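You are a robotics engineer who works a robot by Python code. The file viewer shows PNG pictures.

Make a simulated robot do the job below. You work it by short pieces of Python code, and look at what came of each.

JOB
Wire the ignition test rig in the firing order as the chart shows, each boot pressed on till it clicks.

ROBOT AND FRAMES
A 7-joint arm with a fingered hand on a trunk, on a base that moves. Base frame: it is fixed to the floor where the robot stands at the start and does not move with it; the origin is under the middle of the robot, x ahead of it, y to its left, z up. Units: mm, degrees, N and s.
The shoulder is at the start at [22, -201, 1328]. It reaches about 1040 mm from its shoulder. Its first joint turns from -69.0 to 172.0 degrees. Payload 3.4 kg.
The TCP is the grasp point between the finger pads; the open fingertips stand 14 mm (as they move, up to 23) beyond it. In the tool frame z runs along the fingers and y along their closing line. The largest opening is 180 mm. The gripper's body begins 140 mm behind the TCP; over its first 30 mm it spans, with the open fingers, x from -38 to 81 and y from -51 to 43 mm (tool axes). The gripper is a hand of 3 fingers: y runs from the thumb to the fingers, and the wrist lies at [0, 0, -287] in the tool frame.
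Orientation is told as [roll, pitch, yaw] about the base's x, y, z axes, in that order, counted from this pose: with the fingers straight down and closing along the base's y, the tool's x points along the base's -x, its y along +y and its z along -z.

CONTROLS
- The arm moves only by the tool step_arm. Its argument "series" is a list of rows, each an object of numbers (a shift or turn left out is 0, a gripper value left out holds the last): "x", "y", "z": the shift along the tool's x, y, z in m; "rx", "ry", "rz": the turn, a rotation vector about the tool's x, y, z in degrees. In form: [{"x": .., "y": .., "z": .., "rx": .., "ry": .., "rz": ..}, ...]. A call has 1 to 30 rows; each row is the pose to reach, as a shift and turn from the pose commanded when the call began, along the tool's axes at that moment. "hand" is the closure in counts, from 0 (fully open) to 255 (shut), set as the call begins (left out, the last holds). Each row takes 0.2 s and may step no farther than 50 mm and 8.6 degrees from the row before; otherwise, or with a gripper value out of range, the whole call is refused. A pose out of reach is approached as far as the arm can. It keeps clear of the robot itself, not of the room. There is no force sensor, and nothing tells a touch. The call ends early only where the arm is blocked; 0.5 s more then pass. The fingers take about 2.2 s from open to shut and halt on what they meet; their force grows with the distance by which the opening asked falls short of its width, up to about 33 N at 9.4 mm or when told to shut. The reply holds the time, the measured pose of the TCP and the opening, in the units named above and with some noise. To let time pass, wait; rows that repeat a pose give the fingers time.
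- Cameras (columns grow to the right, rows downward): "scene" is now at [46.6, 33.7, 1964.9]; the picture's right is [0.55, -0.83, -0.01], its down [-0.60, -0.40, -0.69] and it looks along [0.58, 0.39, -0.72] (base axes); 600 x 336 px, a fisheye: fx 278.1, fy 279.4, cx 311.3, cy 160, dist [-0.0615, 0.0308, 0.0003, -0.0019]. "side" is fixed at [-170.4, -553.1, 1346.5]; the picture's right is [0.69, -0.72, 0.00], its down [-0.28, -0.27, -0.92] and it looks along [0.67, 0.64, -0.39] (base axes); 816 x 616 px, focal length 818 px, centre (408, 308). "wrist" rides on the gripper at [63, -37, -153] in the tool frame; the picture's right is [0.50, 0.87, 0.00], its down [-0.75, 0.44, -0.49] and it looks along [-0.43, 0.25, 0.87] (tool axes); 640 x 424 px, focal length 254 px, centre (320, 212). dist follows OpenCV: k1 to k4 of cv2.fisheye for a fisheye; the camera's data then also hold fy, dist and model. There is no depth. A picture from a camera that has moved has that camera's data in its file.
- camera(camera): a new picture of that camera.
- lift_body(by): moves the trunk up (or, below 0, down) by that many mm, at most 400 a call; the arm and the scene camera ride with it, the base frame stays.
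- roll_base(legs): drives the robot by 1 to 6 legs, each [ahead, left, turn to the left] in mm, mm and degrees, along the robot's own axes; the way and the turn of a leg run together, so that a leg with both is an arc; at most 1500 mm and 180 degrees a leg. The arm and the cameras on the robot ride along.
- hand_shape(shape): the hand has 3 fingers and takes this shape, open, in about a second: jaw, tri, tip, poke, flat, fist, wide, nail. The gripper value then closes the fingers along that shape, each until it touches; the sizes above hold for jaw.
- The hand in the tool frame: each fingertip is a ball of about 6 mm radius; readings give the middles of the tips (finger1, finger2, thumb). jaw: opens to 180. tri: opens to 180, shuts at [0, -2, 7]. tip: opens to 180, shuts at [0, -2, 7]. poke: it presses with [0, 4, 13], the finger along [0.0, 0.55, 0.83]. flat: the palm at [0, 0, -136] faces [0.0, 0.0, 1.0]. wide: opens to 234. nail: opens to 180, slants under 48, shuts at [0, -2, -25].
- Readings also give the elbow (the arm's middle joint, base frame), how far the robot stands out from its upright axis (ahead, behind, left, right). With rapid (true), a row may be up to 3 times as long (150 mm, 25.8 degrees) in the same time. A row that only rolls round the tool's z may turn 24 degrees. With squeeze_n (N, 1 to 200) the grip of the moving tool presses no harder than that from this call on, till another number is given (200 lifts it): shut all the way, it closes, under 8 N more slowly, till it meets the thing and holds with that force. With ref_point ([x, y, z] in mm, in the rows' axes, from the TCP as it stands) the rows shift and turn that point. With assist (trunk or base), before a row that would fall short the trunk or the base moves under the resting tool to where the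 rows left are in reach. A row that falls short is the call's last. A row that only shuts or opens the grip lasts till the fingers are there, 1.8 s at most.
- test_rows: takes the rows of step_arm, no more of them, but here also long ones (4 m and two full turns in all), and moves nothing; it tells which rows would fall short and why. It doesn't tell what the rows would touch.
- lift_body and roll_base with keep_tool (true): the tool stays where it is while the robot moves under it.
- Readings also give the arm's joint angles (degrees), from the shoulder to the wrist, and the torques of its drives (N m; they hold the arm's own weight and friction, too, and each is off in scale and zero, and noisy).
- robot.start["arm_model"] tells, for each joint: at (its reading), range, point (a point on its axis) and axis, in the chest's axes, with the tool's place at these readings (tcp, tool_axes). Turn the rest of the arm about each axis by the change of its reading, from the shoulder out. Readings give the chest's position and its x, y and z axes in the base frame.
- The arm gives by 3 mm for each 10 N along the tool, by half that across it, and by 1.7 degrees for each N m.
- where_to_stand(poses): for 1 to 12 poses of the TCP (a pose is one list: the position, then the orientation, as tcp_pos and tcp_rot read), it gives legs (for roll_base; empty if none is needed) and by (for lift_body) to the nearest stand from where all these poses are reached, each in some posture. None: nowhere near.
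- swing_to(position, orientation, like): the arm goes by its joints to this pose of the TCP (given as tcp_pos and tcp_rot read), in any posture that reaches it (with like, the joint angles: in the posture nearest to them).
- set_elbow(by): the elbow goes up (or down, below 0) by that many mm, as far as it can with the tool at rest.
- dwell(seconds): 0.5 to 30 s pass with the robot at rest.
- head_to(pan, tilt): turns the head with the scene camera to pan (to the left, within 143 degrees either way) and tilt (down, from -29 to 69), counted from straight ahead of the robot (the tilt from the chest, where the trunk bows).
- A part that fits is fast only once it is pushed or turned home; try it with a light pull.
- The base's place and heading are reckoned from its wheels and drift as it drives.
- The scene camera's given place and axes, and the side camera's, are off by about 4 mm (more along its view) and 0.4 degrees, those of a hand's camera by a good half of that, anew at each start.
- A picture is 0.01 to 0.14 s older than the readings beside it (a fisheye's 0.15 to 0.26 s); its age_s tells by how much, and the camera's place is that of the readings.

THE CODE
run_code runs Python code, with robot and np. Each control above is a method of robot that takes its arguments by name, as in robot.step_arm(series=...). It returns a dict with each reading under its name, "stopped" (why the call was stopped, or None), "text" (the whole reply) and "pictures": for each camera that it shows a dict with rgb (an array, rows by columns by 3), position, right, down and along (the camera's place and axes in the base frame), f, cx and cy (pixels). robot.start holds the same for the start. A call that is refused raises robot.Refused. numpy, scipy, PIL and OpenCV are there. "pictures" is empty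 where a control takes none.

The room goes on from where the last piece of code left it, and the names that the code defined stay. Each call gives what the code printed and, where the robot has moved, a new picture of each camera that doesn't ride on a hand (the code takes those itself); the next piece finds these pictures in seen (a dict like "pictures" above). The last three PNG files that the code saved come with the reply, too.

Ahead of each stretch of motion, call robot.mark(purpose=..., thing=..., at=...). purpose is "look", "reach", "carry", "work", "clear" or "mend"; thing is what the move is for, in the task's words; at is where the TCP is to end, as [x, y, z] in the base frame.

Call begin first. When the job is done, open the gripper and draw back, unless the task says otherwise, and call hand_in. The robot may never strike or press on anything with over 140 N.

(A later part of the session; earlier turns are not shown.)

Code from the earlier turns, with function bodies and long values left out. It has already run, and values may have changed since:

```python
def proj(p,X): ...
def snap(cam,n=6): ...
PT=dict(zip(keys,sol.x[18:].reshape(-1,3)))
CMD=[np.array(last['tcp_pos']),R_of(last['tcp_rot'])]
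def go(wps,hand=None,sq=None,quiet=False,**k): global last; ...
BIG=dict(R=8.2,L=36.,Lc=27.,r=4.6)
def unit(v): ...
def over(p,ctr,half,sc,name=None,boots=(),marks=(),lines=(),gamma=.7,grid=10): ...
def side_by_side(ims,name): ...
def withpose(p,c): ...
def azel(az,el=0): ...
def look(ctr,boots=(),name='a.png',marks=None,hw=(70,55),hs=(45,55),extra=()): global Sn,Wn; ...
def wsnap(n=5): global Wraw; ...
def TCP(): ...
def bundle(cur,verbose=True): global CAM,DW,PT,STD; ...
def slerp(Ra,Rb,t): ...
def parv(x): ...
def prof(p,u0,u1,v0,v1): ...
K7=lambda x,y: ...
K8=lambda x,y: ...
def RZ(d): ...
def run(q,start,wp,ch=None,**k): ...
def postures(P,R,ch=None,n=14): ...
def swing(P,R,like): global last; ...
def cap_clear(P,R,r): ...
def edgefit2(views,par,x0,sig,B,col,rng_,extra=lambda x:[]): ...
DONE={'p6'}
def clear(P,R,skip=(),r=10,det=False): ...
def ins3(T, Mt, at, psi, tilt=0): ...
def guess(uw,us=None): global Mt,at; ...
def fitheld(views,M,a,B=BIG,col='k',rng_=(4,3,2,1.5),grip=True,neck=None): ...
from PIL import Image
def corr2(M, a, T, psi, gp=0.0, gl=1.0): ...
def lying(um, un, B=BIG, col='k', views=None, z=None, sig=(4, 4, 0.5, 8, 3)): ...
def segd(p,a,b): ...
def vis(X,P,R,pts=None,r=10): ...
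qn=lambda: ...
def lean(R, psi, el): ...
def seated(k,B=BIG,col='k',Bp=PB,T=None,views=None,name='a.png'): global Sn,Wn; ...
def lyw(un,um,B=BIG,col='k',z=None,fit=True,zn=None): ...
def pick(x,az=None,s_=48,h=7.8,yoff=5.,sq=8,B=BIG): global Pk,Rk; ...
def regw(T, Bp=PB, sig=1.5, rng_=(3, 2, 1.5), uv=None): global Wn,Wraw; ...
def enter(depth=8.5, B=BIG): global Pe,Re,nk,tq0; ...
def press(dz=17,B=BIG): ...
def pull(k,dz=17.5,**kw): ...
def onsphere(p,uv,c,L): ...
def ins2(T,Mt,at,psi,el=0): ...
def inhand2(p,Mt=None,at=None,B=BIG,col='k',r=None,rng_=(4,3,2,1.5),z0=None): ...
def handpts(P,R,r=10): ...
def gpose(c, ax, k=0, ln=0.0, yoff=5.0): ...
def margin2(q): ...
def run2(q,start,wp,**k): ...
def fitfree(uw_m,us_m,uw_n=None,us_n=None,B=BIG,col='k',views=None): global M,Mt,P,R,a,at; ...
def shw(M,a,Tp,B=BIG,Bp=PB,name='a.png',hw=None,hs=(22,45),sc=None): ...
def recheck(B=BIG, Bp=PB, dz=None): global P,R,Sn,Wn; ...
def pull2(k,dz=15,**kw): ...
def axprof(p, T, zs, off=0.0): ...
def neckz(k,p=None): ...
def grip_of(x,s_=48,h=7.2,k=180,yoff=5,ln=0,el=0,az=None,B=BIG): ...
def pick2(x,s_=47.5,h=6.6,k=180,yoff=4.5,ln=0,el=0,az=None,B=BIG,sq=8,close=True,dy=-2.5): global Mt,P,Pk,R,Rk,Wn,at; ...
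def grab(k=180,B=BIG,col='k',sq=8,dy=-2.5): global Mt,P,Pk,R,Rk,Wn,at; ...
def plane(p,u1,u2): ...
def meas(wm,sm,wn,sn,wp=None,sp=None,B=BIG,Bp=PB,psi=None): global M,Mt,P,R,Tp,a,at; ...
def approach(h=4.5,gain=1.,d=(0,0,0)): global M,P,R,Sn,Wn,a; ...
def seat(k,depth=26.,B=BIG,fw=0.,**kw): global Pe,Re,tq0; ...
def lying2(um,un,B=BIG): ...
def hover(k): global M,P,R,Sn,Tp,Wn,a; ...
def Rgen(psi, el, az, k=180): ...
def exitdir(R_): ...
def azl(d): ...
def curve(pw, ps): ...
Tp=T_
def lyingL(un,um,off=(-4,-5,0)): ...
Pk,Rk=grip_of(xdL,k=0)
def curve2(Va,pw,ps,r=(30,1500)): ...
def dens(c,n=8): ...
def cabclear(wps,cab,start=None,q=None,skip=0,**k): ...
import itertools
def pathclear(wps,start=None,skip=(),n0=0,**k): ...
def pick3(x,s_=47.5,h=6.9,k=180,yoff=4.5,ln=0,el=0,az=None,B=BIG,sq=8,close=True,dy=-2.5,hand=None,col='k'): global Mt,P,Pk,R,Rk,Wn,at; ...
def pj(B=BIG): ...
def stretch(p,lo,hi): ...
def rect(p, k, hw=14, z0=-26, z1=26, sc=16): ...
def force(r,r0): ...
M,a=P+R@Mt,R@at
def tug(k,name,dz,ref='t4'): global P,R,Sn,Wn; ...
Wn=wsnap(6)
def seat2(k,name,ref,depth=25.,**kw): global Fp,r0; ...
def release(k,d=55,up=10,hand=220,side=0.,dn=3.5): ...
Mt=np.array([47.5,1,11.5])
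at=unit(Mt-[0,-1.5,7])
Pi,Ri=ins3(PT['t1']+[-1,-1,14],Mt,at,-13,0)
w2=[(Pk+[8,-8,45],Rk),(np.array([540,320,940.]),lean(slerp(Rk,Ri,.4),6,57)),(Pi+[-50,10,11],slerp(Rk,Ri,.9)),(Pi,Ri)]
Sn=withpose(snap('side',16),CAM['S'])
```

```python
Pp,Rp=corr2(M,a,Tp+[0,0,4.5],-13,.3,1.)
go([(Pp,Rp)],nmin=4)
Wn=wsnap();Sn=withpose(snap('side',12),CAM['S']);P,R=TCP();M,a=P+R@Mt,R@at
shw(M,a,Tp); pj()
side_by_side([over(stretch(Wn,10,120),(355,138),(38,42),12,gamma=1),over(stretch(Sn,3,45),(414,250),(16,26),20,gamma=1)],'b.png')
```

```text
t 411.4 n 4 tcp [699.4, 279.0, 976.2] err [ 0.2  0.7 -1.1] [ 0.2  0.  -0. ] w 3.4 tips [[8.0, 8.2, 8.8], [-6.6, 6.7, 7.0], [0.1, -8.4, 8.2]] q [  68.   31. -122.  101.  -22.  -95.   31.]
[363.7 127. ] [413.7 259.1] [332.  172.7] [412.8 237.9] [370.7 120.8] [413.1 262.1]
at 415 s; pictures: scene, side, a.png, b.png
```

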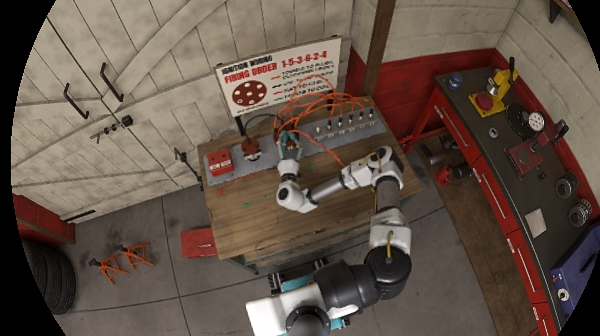

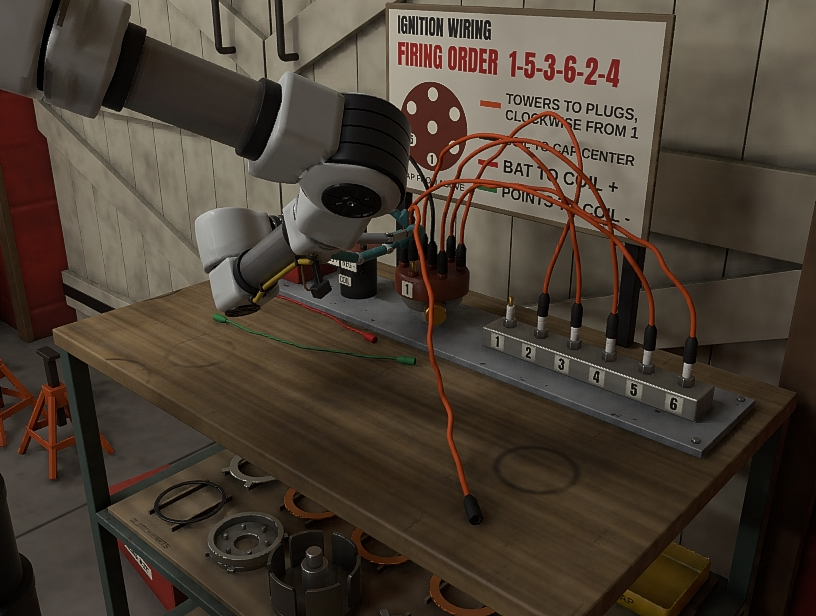

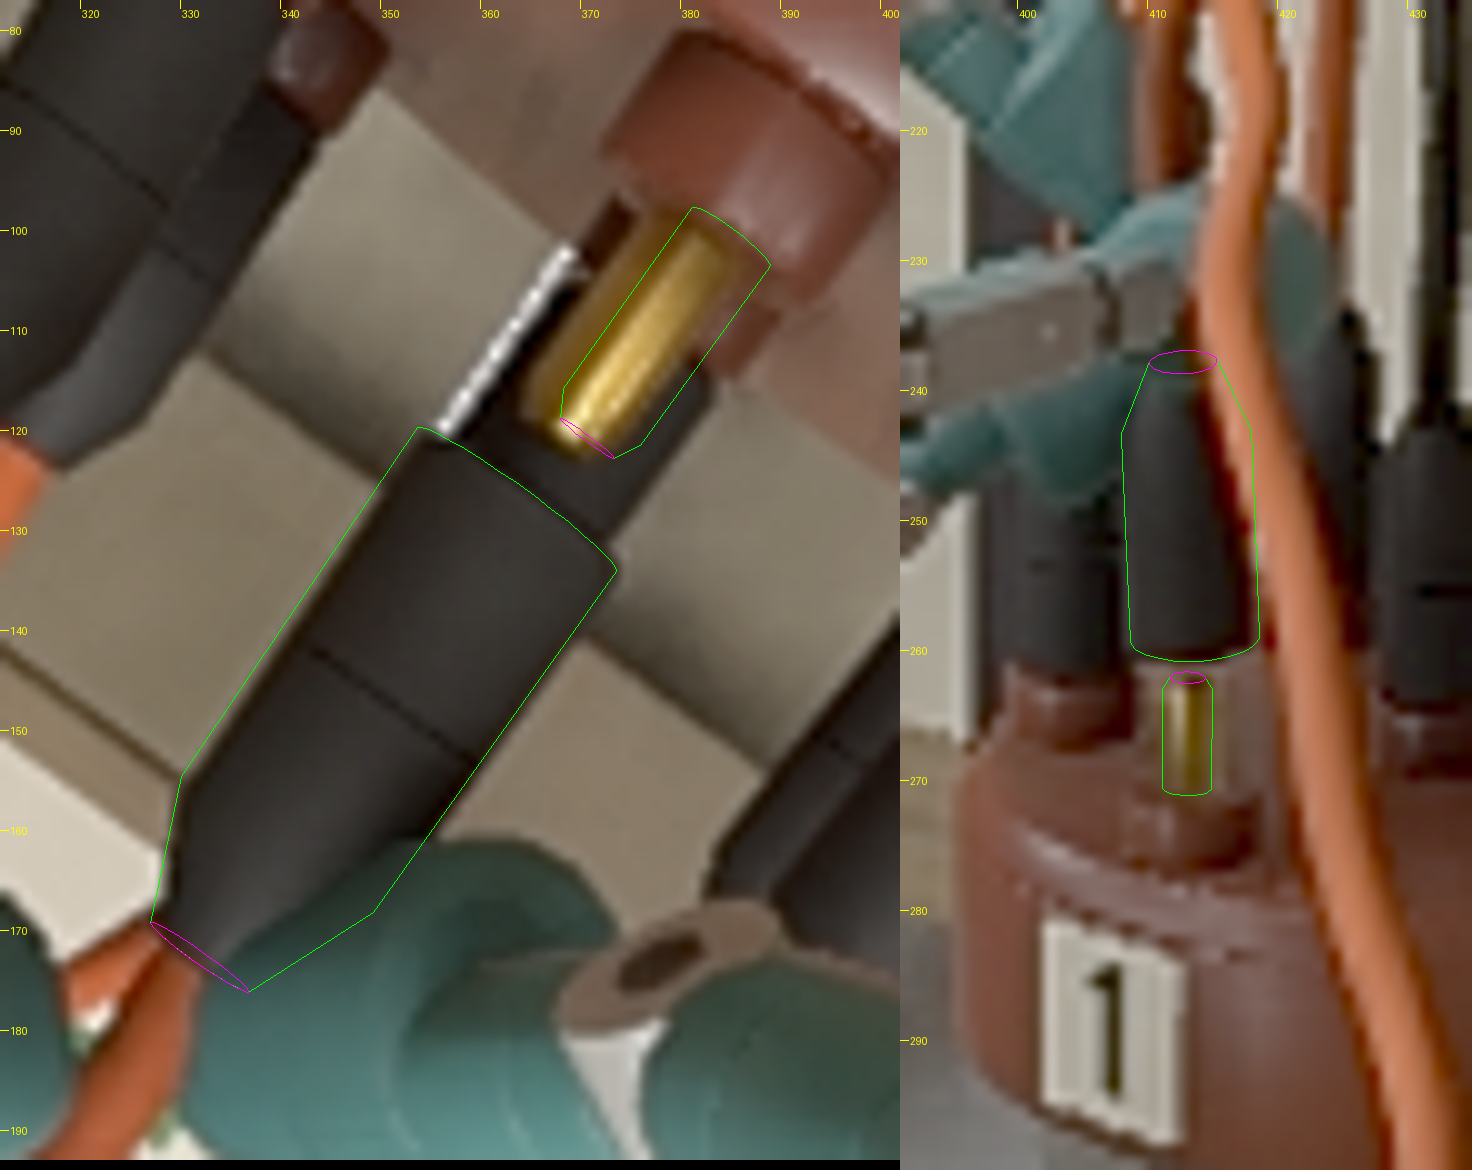

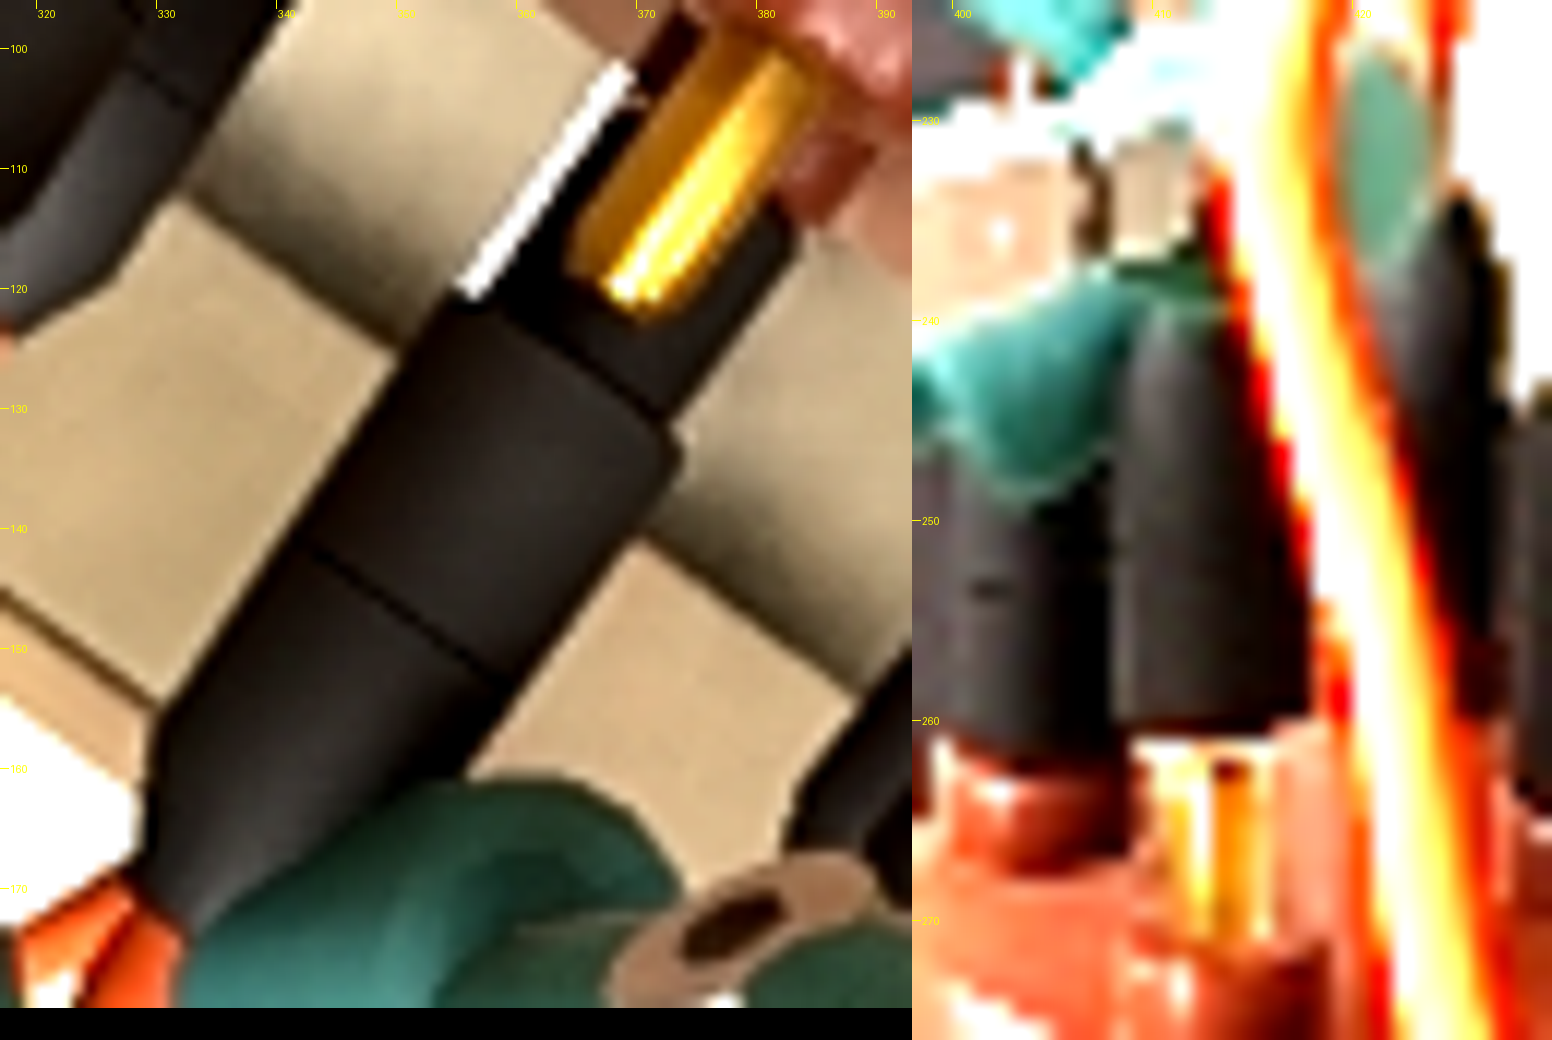

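```python
meas((363.9,127.0),(413.1,259.2),(332.3,172.3),(412.7,245),(367.5,120.5),(413.2,262.4))
seat2('t1','tower 1','t4',fw=1.2)
```

```text
mouth-post [0.6 0.7 4.6] post [708.4 272.5 922.7] res [array([-0. ,  0.1]), array([0., 0.])] [array([ 0.1, -0.5]), array([-0. , -0.2])] 
lean along/left [ 2.1 -0.1] tool mouth [48.   2.9 16. ] neck [13.6 -0.1 10.6]
t 417.0 n 9 tcp [701.2, 277.0, 952.2] err [ 0.2 -0.   4.5] [ 0.1 -0.6 -0. ] w 3.4 tips [[6.5, 7.6, 8.1], [-5.7, 6.0, 6.9], [0.0, -7.6, 7.5]] q [  65.   30. -122.   97.  -24.  -94.   34.]
mouth by hand - post [  3.2  -0.4 -19.5] actual-cmd [ 0.4 -1.3  5.1] dtorq [-7.   0.2 -4.4 -0.6  2.5  2.4 -0.1]
force [  2.1   0.7 -11.5]
at 417 s; pictures: scene, side, a.png
```

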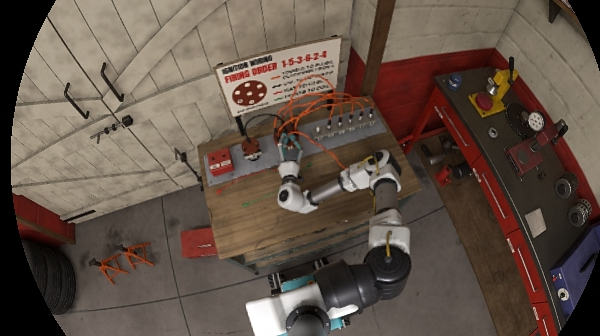

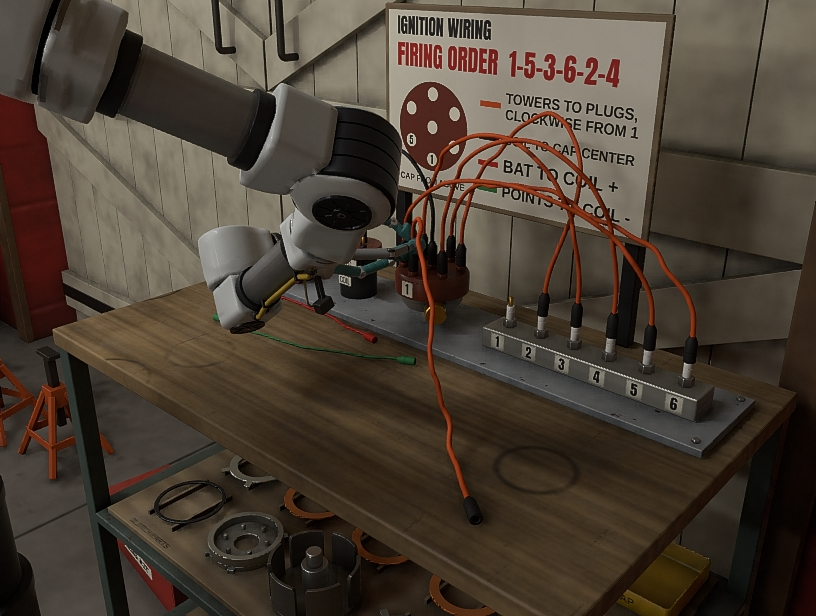

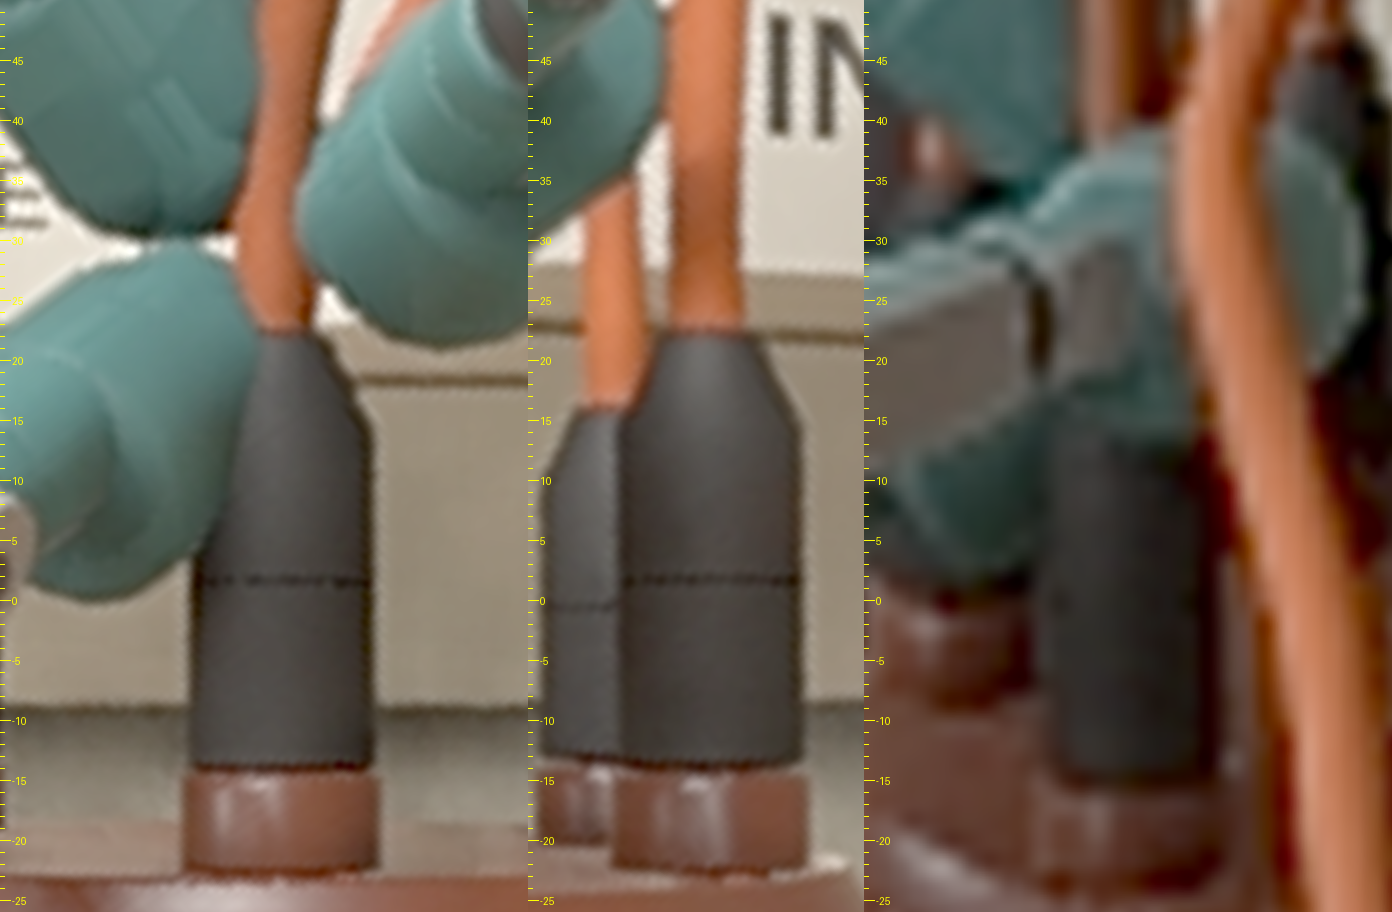

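```python
tug('t1','tower 1',14.7,'t4')
```

```text
t 418.6 n 4 tcp [702.5, 276.4, 958.0] err [ 1.5 -0.6 -4.4] [ 0.2  0.3 -0. ] w 1.7 tips [[7.0, 7.8, 7.5], [-7.2, 6.9, 7.6], [0.0, -7.6, 7.5]] q [  66.   31. -122.   99.  -23.  -94.   33.]
[ 0.2 -2.6 -3.5] force [ 0.2 -1.2  7.2]
at 419 s; pictures: scene, side, b.png
```

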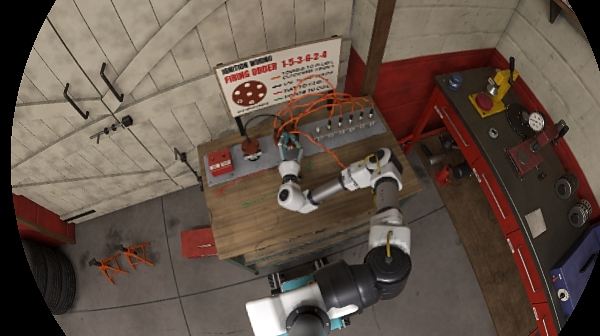

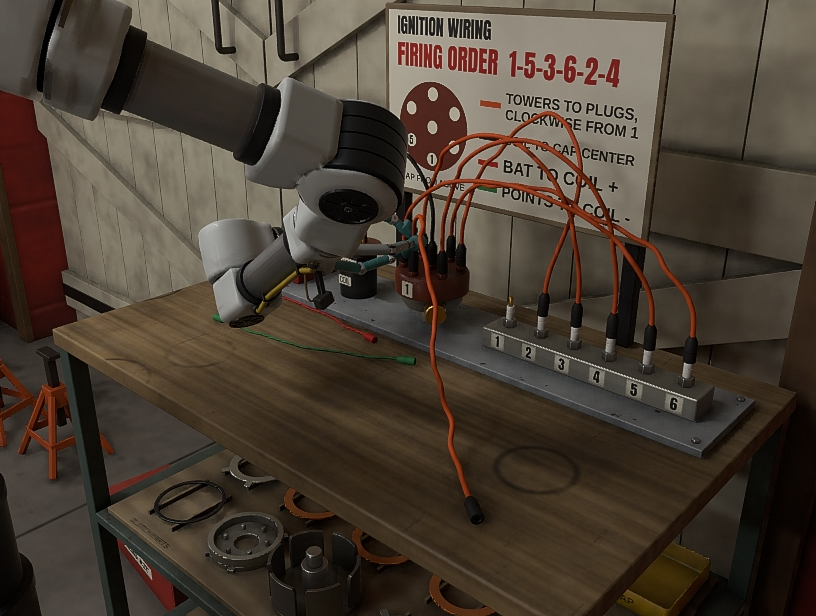

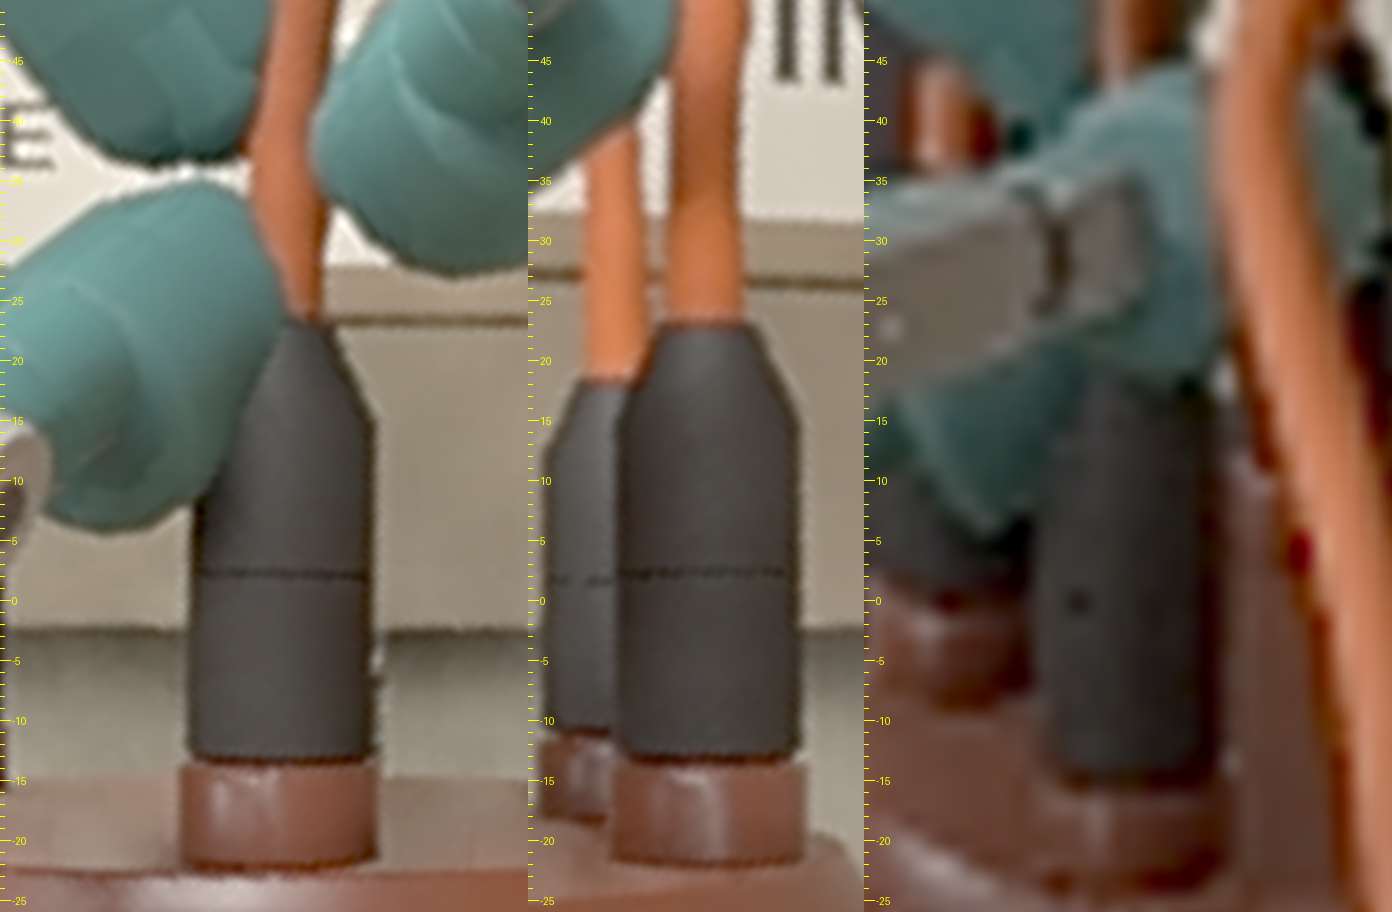

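```python
def release2(k,name,back=(-62,22,-2),dn=3.5,hand=216):
    global Wn,Sn
    DONE.add(k);P0=CMD[0]-[0,0,dn];back=np.array(back,float)
    robot.mark(purpose='clear',thing='lead at '+name,at=(P0+back).round().tolist())
    go([(P0,CMD[1])],hand=hand,nmin=4);go([(P0+back*[.4,.2,1],CMD[1]),(P0+back,CMD[1])],v=18)
    Wn=wsnap(6);Sn=withpose(snap('side',8),CAM['S'])
release2('t1','tower 1')
side_by_side([rect(Wn,'t1',18,-26,50,10),rect(Wn,'t4',14,-26,50,10),over(Sn,(472,508),(35,35),10,gamma=.7)],'a.png')
Image.fromarray(Wn['rgb']).resize((1280,848)).save('b.png')
```

```text
t 420.4 n 4 tcp [701.0, 278.4, 958.8] err [-0.   1.4 -0.1] [ 0.1  0.  -0.2] w 27.9 tips [[17.4, 11.2, 7.3], [-17.3, 10.2, 7.2], [-0.3, -20.6, 6.7]] q [  66.   30. -122.   99.  -23.  -94.   33.]
t 422.0 n 5 tcp [639.2, 300.0, 955.5] err [ 0.2  1.  -1.4] [ 0.1  0.1 -0. ] w 27.8 tips [[16.8, 10.1, 7.2], [-17.3, 10.2, 7.2], [-0.3, -20.6, 6.7]] q [  59.   30. -119.  104.  -28. -102.   28.]
at 422 s; pictures: scene, side, a.png, b.png
```

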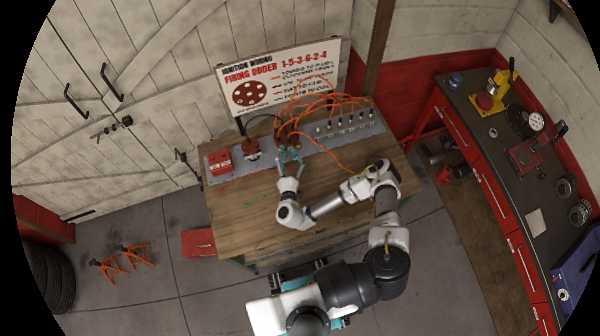

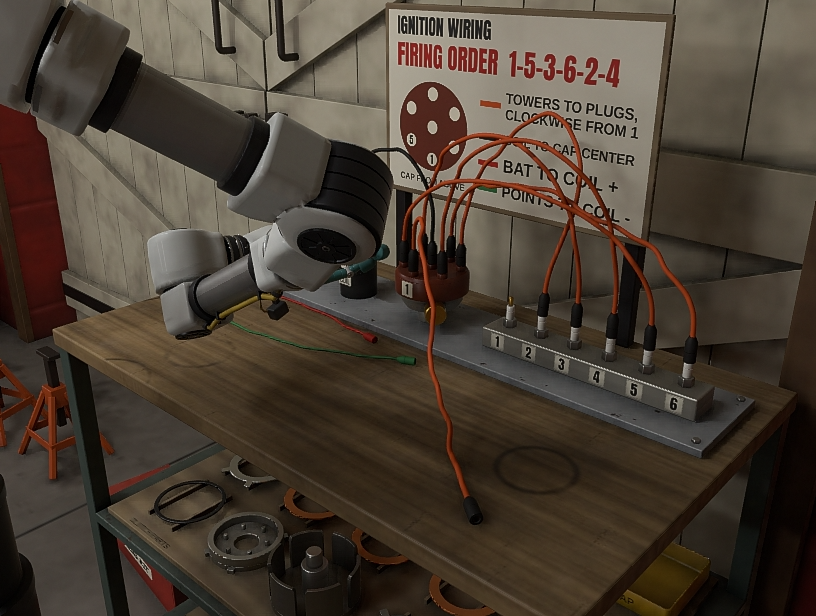

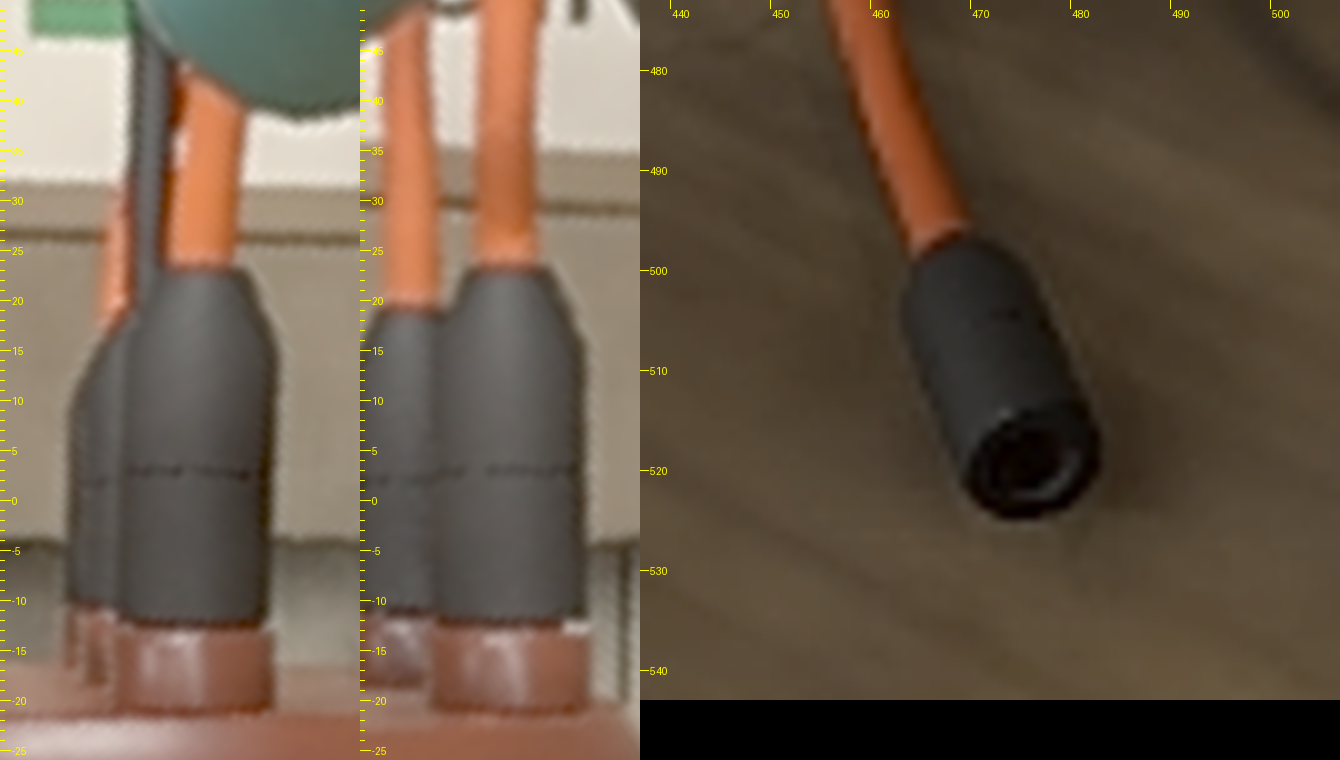

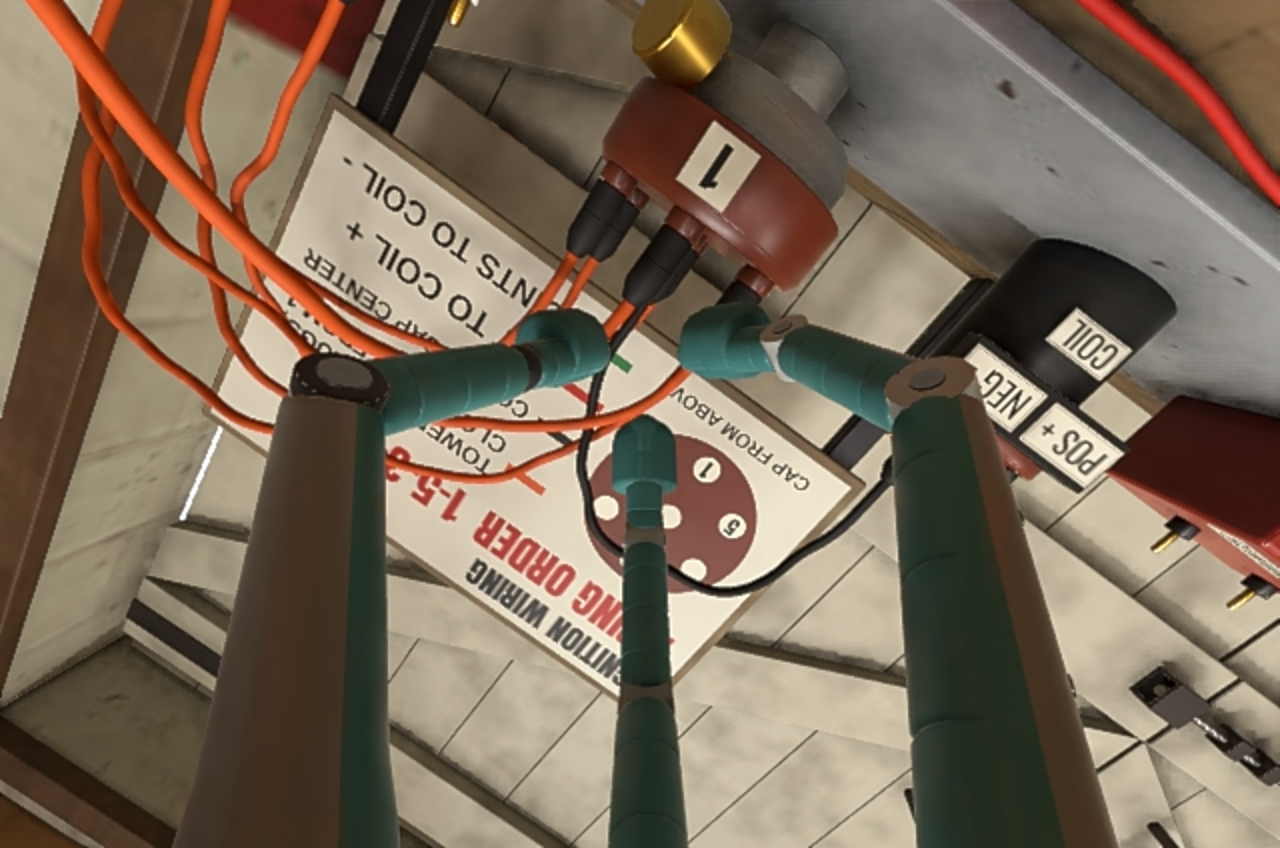

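```python
x=lying2((476,518.8),(466.8,497))
ps=[(413,248),(415,225),(419,217),(421,235),(423,260),(433,300),(431,345),(440,385),(450,420),(450,445),(460,475),(467,497)]
cv=curve([(190,175),(150,145),(110,107),(70,68),(20,5)],ps[1:]);print(cv.round())
cab=np.vstack([PT['t1']+[0,0,22],[704,266,985],cv,[500,40,855],[450,-25,825],x[:3]-azel(x[3],x[4])*35])
Pk_,Rk_=grip_of(x,k=180,h=7.5)
for pm,el,ps_ in itertools.product([(530,165,1000),(500,150,960)],(60,72),(-30,)):
    Pm=np.array(pm,float);Rm=lean(slerp(CMD[1],Rk_,.5),ps_,el)
    wps=[(CMD[0]+[-55,-20,18],lean(slerp(CMD[1],Rm,.35),-18,32)),(Pm,Rm),(Pk_+[10,30,95],slerp(Rm,Rk_,.8)),(Pk_+[0,0,28],Rk_)]
    cc=cabclear(wps,cab);q,info,pts=run2(qn(),CMD,wps);print(pm,el,ps_,q.round(),info,min(c[0] for c in cc[:-2]),len(cc))
Mt_=np.array([47.5,-8.,14.]);at_=unit(Mt_-[0,-1.5,7])
for psi in (-25,-18,-10):
    Pi,Ri=ins3(PT['p1']+[0,0,14],Mt_,at_,psi,0)
    w2=[(Pk_+[3,0,45],Rk_),(np.array([570,10,935.]),lean(slerp(Rk_,Ri,.4),-22,55)),(Pi+[-50,8,15],slerp(Rk_,Ri,.9)),(Pi,Ri)]
    q2,info,pts=run2(q,wps[-1],w2);print(psi,q2.round(),info,'vis',vis(PT['p1'],Pi,Ri,pts),clear(Pi-[0,0,30],Ri,skip=('p1',)))
```

```text
boot [ 398.5 -110.1  807.  -123.9   -5.5] neck [418.  -81.2 810.4]
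[[ 655.  210. 1007.]
 [ 635.  188.  995.]
 [ 618.  170.  981.]
 [ 606.  155.  970.]
 [ 595.  138.  955.]]
(530, 165, 1000) 60 -30 [  75.   85. -107.  116.   73.  -62. -110.] {'mg': 3, 'mx': 10, 'err': 0.0, 'q6': 62, 'ez': 1144, 'tot': 464} 56 20
(530, 165, 1000) 72 -30 [  72.   85. -104.  116.   73.  -62. -111.] {'mg': 7, 'mx': 10, 'err': 0.0, 'q6': 62, 'ez': 1144, 'tot': 467} 56 22
(500, 150, 960) 60 -30 [  77.   85. -109.  116.   73.  -62. -110.] {'mg': 2, 'mx': 12, 'err': 0.0, 'q6': 62, 'ez': 1145, 'tot': 457} 57 19
(500, 150, 960) 72 -30 [  74.   85. -106.  116.   73.  -62. -110.] {'mg': 6, 'mx': 10, 'err': 0.0, 'q6': 62, 'ez': 1145, 'tot': 454} 56 21
-25 [ 52.  42. -97.  89. -28. -79.  38.] {'mg': 17, 'mx': 11, 'err': 0.0, 'q6': 62, 'ez': 1137, 'tot': 414} vis (np.float64(34.0), 105) [('p2', 35.8), ('cap', 38.0), ('t4', 42.3)]
-18 [ 51.  47. -95.  91. -34. -71.  39.] {'mg': 17, 'mx': 11, 'err': 0.0, 'q6': 63, 'ez': 1144, 'tot': 409} vis (np.float64(30.1), 96) [('p2', 33.8), ('blk', 47.9), ('cap', 49.3)]
-10 [ 49.  51. -93.  91. -41. -60.  42.] {'mg': 17, 'mx': 10, 'err': 0.0, 'q6': 54, 'ez': 1153, 'tot': 424} vis (np.float64(22.9), 90) [('p2', 30.5), ('blk', 47.9), ('table', 59.1)]
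at 422 s; pictures: none, as the robot has not moved
```

```python
Pm=np.array((530,160,990.));Rm=lean(slerp(CMD[1],Rk_,.5),-30,72)
wps=[(CMD[0]+[-45,-22,16],lean(slerp(CMD[1],Rm,.35),-16,34)),(Pm,Rm),(Pk_+[12,30,95],slerp(Rm,Rk_,.8)),(Pk_+[0,0,28],Rk_)]
cc=cabclear(wps,cab);info=run2(qn(),CMD,wps)[1];print(info,cc)
assert min(c[0] for c in cc[:-2])>25 and info['mg']>3
robot.mark(purpose='reach',thing='free boot of the lead from tower 1',at=Pk_.round().tolist())
go(wps,hand=218)
look(x[:3]-azel(x[3])*30,boots=[(x[:3],azel(x[3]),BIG)])
print(proj(Wn,x[:3]),proj(Wn,x[:3]-azel(x[3])*35))
```

```text
{'mg': 8, 'mx': 10, 'err': 0.0, 'q6': 62, 'ez': 1145, 'tot': 455} [(65, 162), (70, 165), (74, 167), (77, 169), (78, 170), (75, 169), (71, 166), (65, 162), (60, 158), (57, 156), (59, 156), (64, 159), (70, 163), (74, 169), (80, 177), (84, 182), (84, 186), (75, 185), (56, 173), (29, 147), (14, 133)]
t 426.7 n 21 tcp [420.8, -67.5, 839.9] err [-0.3 -0.  -2. ] [-0.2  0.1 -0.1] w 27.7 tips [[16.8, 10.1, 7.2], [-17.6, 9.5, 7.5], [-0.3, -20.6, 6.7]] q [  69.   86. -100.  118.   72.  -64. -109.]
[349.6 118.9] [324.  161.5]
at 427 s; pictures: scene, side, a.png
```

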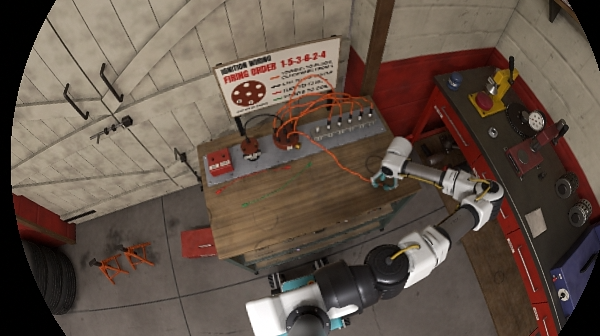

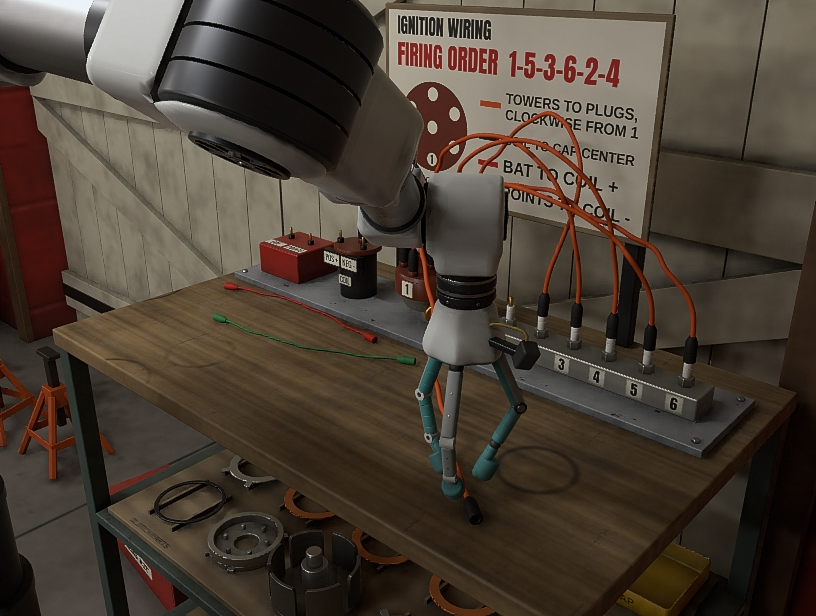

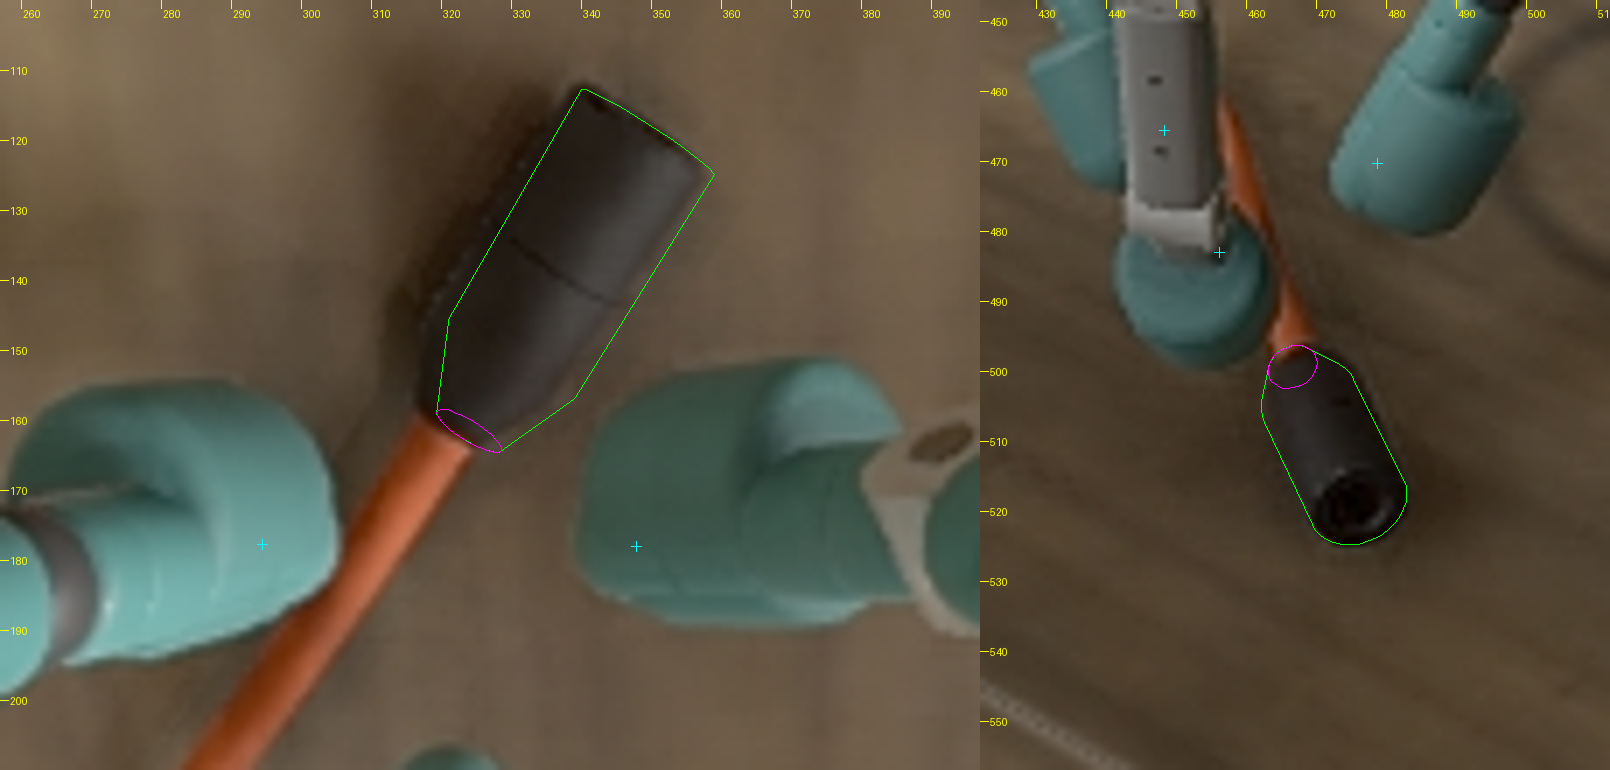

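```python
x=lyw((320.6,161.2),(348.6,118.3),zn=808.5)
pick3(x,k=180,h=6.9,az=x[3]-2)
```

```text
neck [420.6 -82.  808.5] mouth [ 399.2 -110.6  807. ] len 35.7 az -126.8
edges [132] res 0.34 [ 399.6 -111.1  806.9 -124.4    0.2]
E [-0.5 -2.1 -0.1]
t 428.1 n 4 tcp [424.3, -68.4, 815.7] err [ 0.7 -1.   2.8] [-0.2  0.1  0. ] w 28.7 tips [[18.2, 9.9, 7.2], [-17.6, 9.5, 7.5], [-0.3, -20.6, 6.7]] q [  72.   83. -108.  115.   71.  -60. -106.]
[8.32, 2.14, 5.77, -0.62, -0.52, 0.31, -0.14]
t 430.1 n 9 tcp [425.0, -69.7, 812.5] err [-0.7 -0.8 -0.4] [-0.1  0.2  0. ] w 17.2 tips [[6.8, 4.9, 5.3], [-5.9, 5.0, 3.8], [-0.1, -11.1, 4.3]] q [  72.   83. -108.  114.   71.  -59. -106.]
edges [127] res 0.27 in hand: mouth [49.3 -4.3  5.6] axis [100.   -0.4   2.7] at grip [ 0.  -4.2  4.3]
[-1.2 -1.6  1.3] [10.42, 3.27, 6.61, -0.64, -0.91, -0.17, -0.14]
at 430 s; pictures: scene, side, a.png
```

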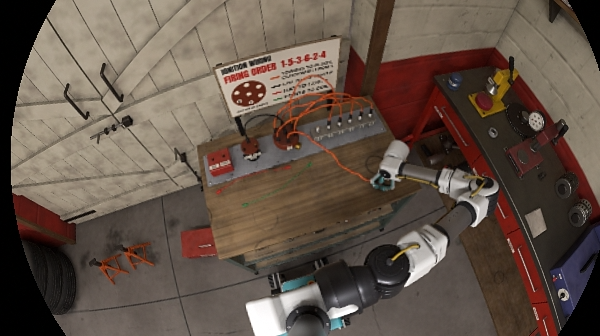

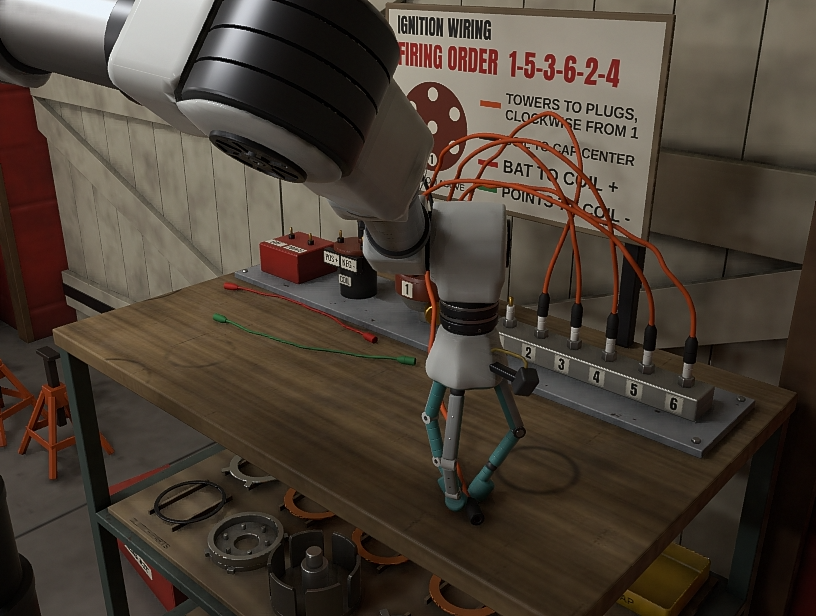

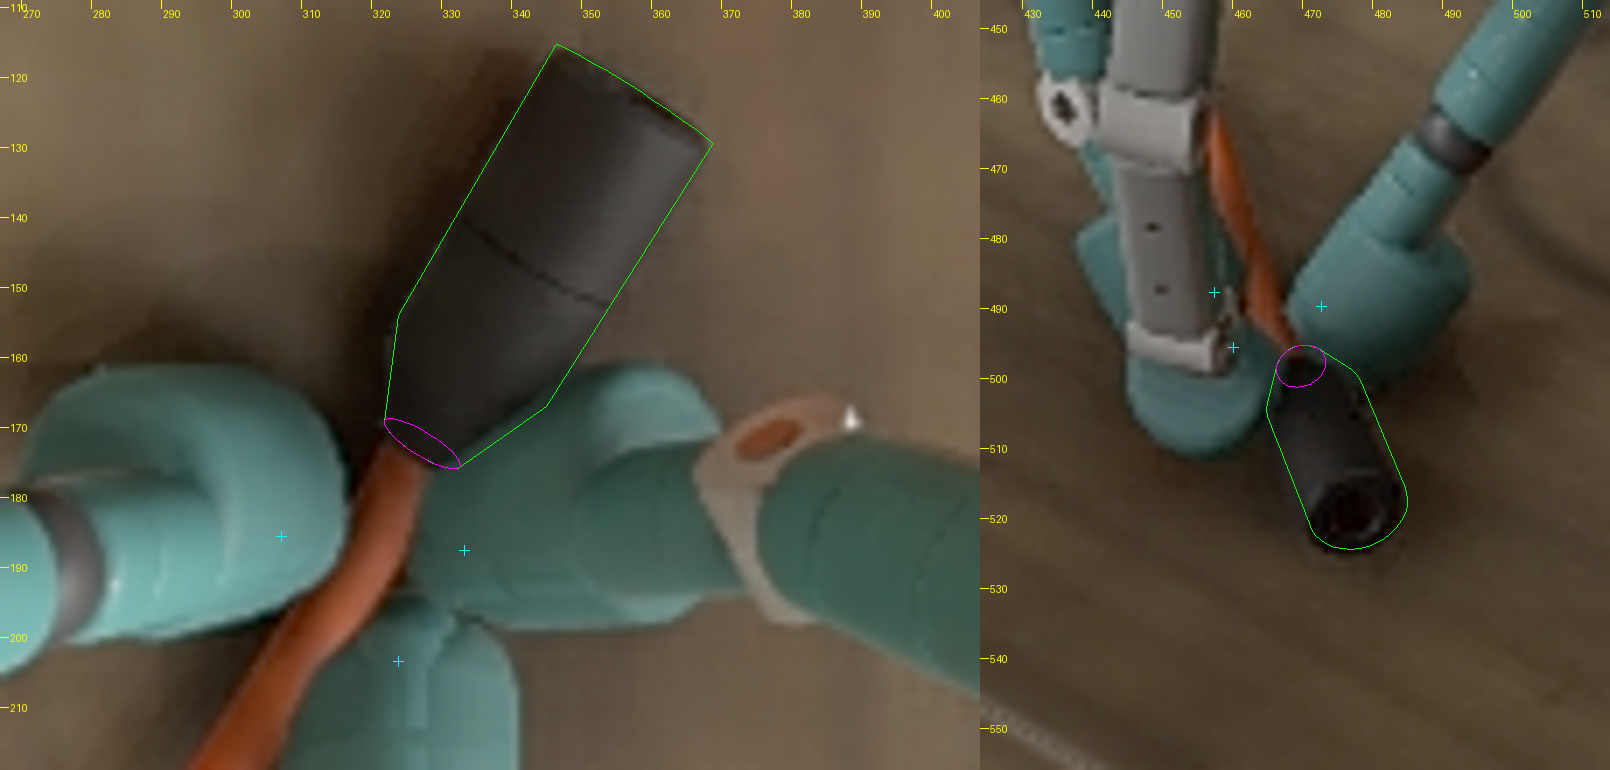

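```python
Mt_=np.array([48,-8.,11.]);at_=unit(Mt_-[0,-3,5])
Pi,Ri=ins3(PT['p1']+[0,0,15],Mt_,at_,-16,0)
robot.mark(purpose='carry',thing='orange lead to plug 1',at=Pi.round().tolist())
Rm=lean(slerp(Rk,Ri,.4),-22,55)
go([(Pk+[3,2,40],Rk),(Pk+[45,25,85],slerp(Rk,Rm,.35))],v=25,w=5.5)
Wn=wsnap();Mt,at=inhand2(Wn,np.array([49,-5,7.]),unit([1,-.03,.03]));P,R=TCP()
look(P+R@Mt*.45,boots=[(P+R@Mt,R@at,BIG)])
```

```text
t 432.0 n 6 tcp [471.0, -45.4, 897.6] err [ 0.3 -1.5 -0.3] [0.2 0.2 0.1] w 13.1 tips [[4.5, 3.9, 5.1], [-4.0, 5.4, 4.8], [-0.5, -11.5, 6.8]] q [  75.   88. -102.  126.   61.  -62.  -87.]
edges [22] res 0.29 in hand: mouth [49.2 -4.3  7.5] axis [99.9 -1.8  4.7] at grip [ 0.  -3.4  5.1]
at 432 s; pictures: scene, side, a.png
```

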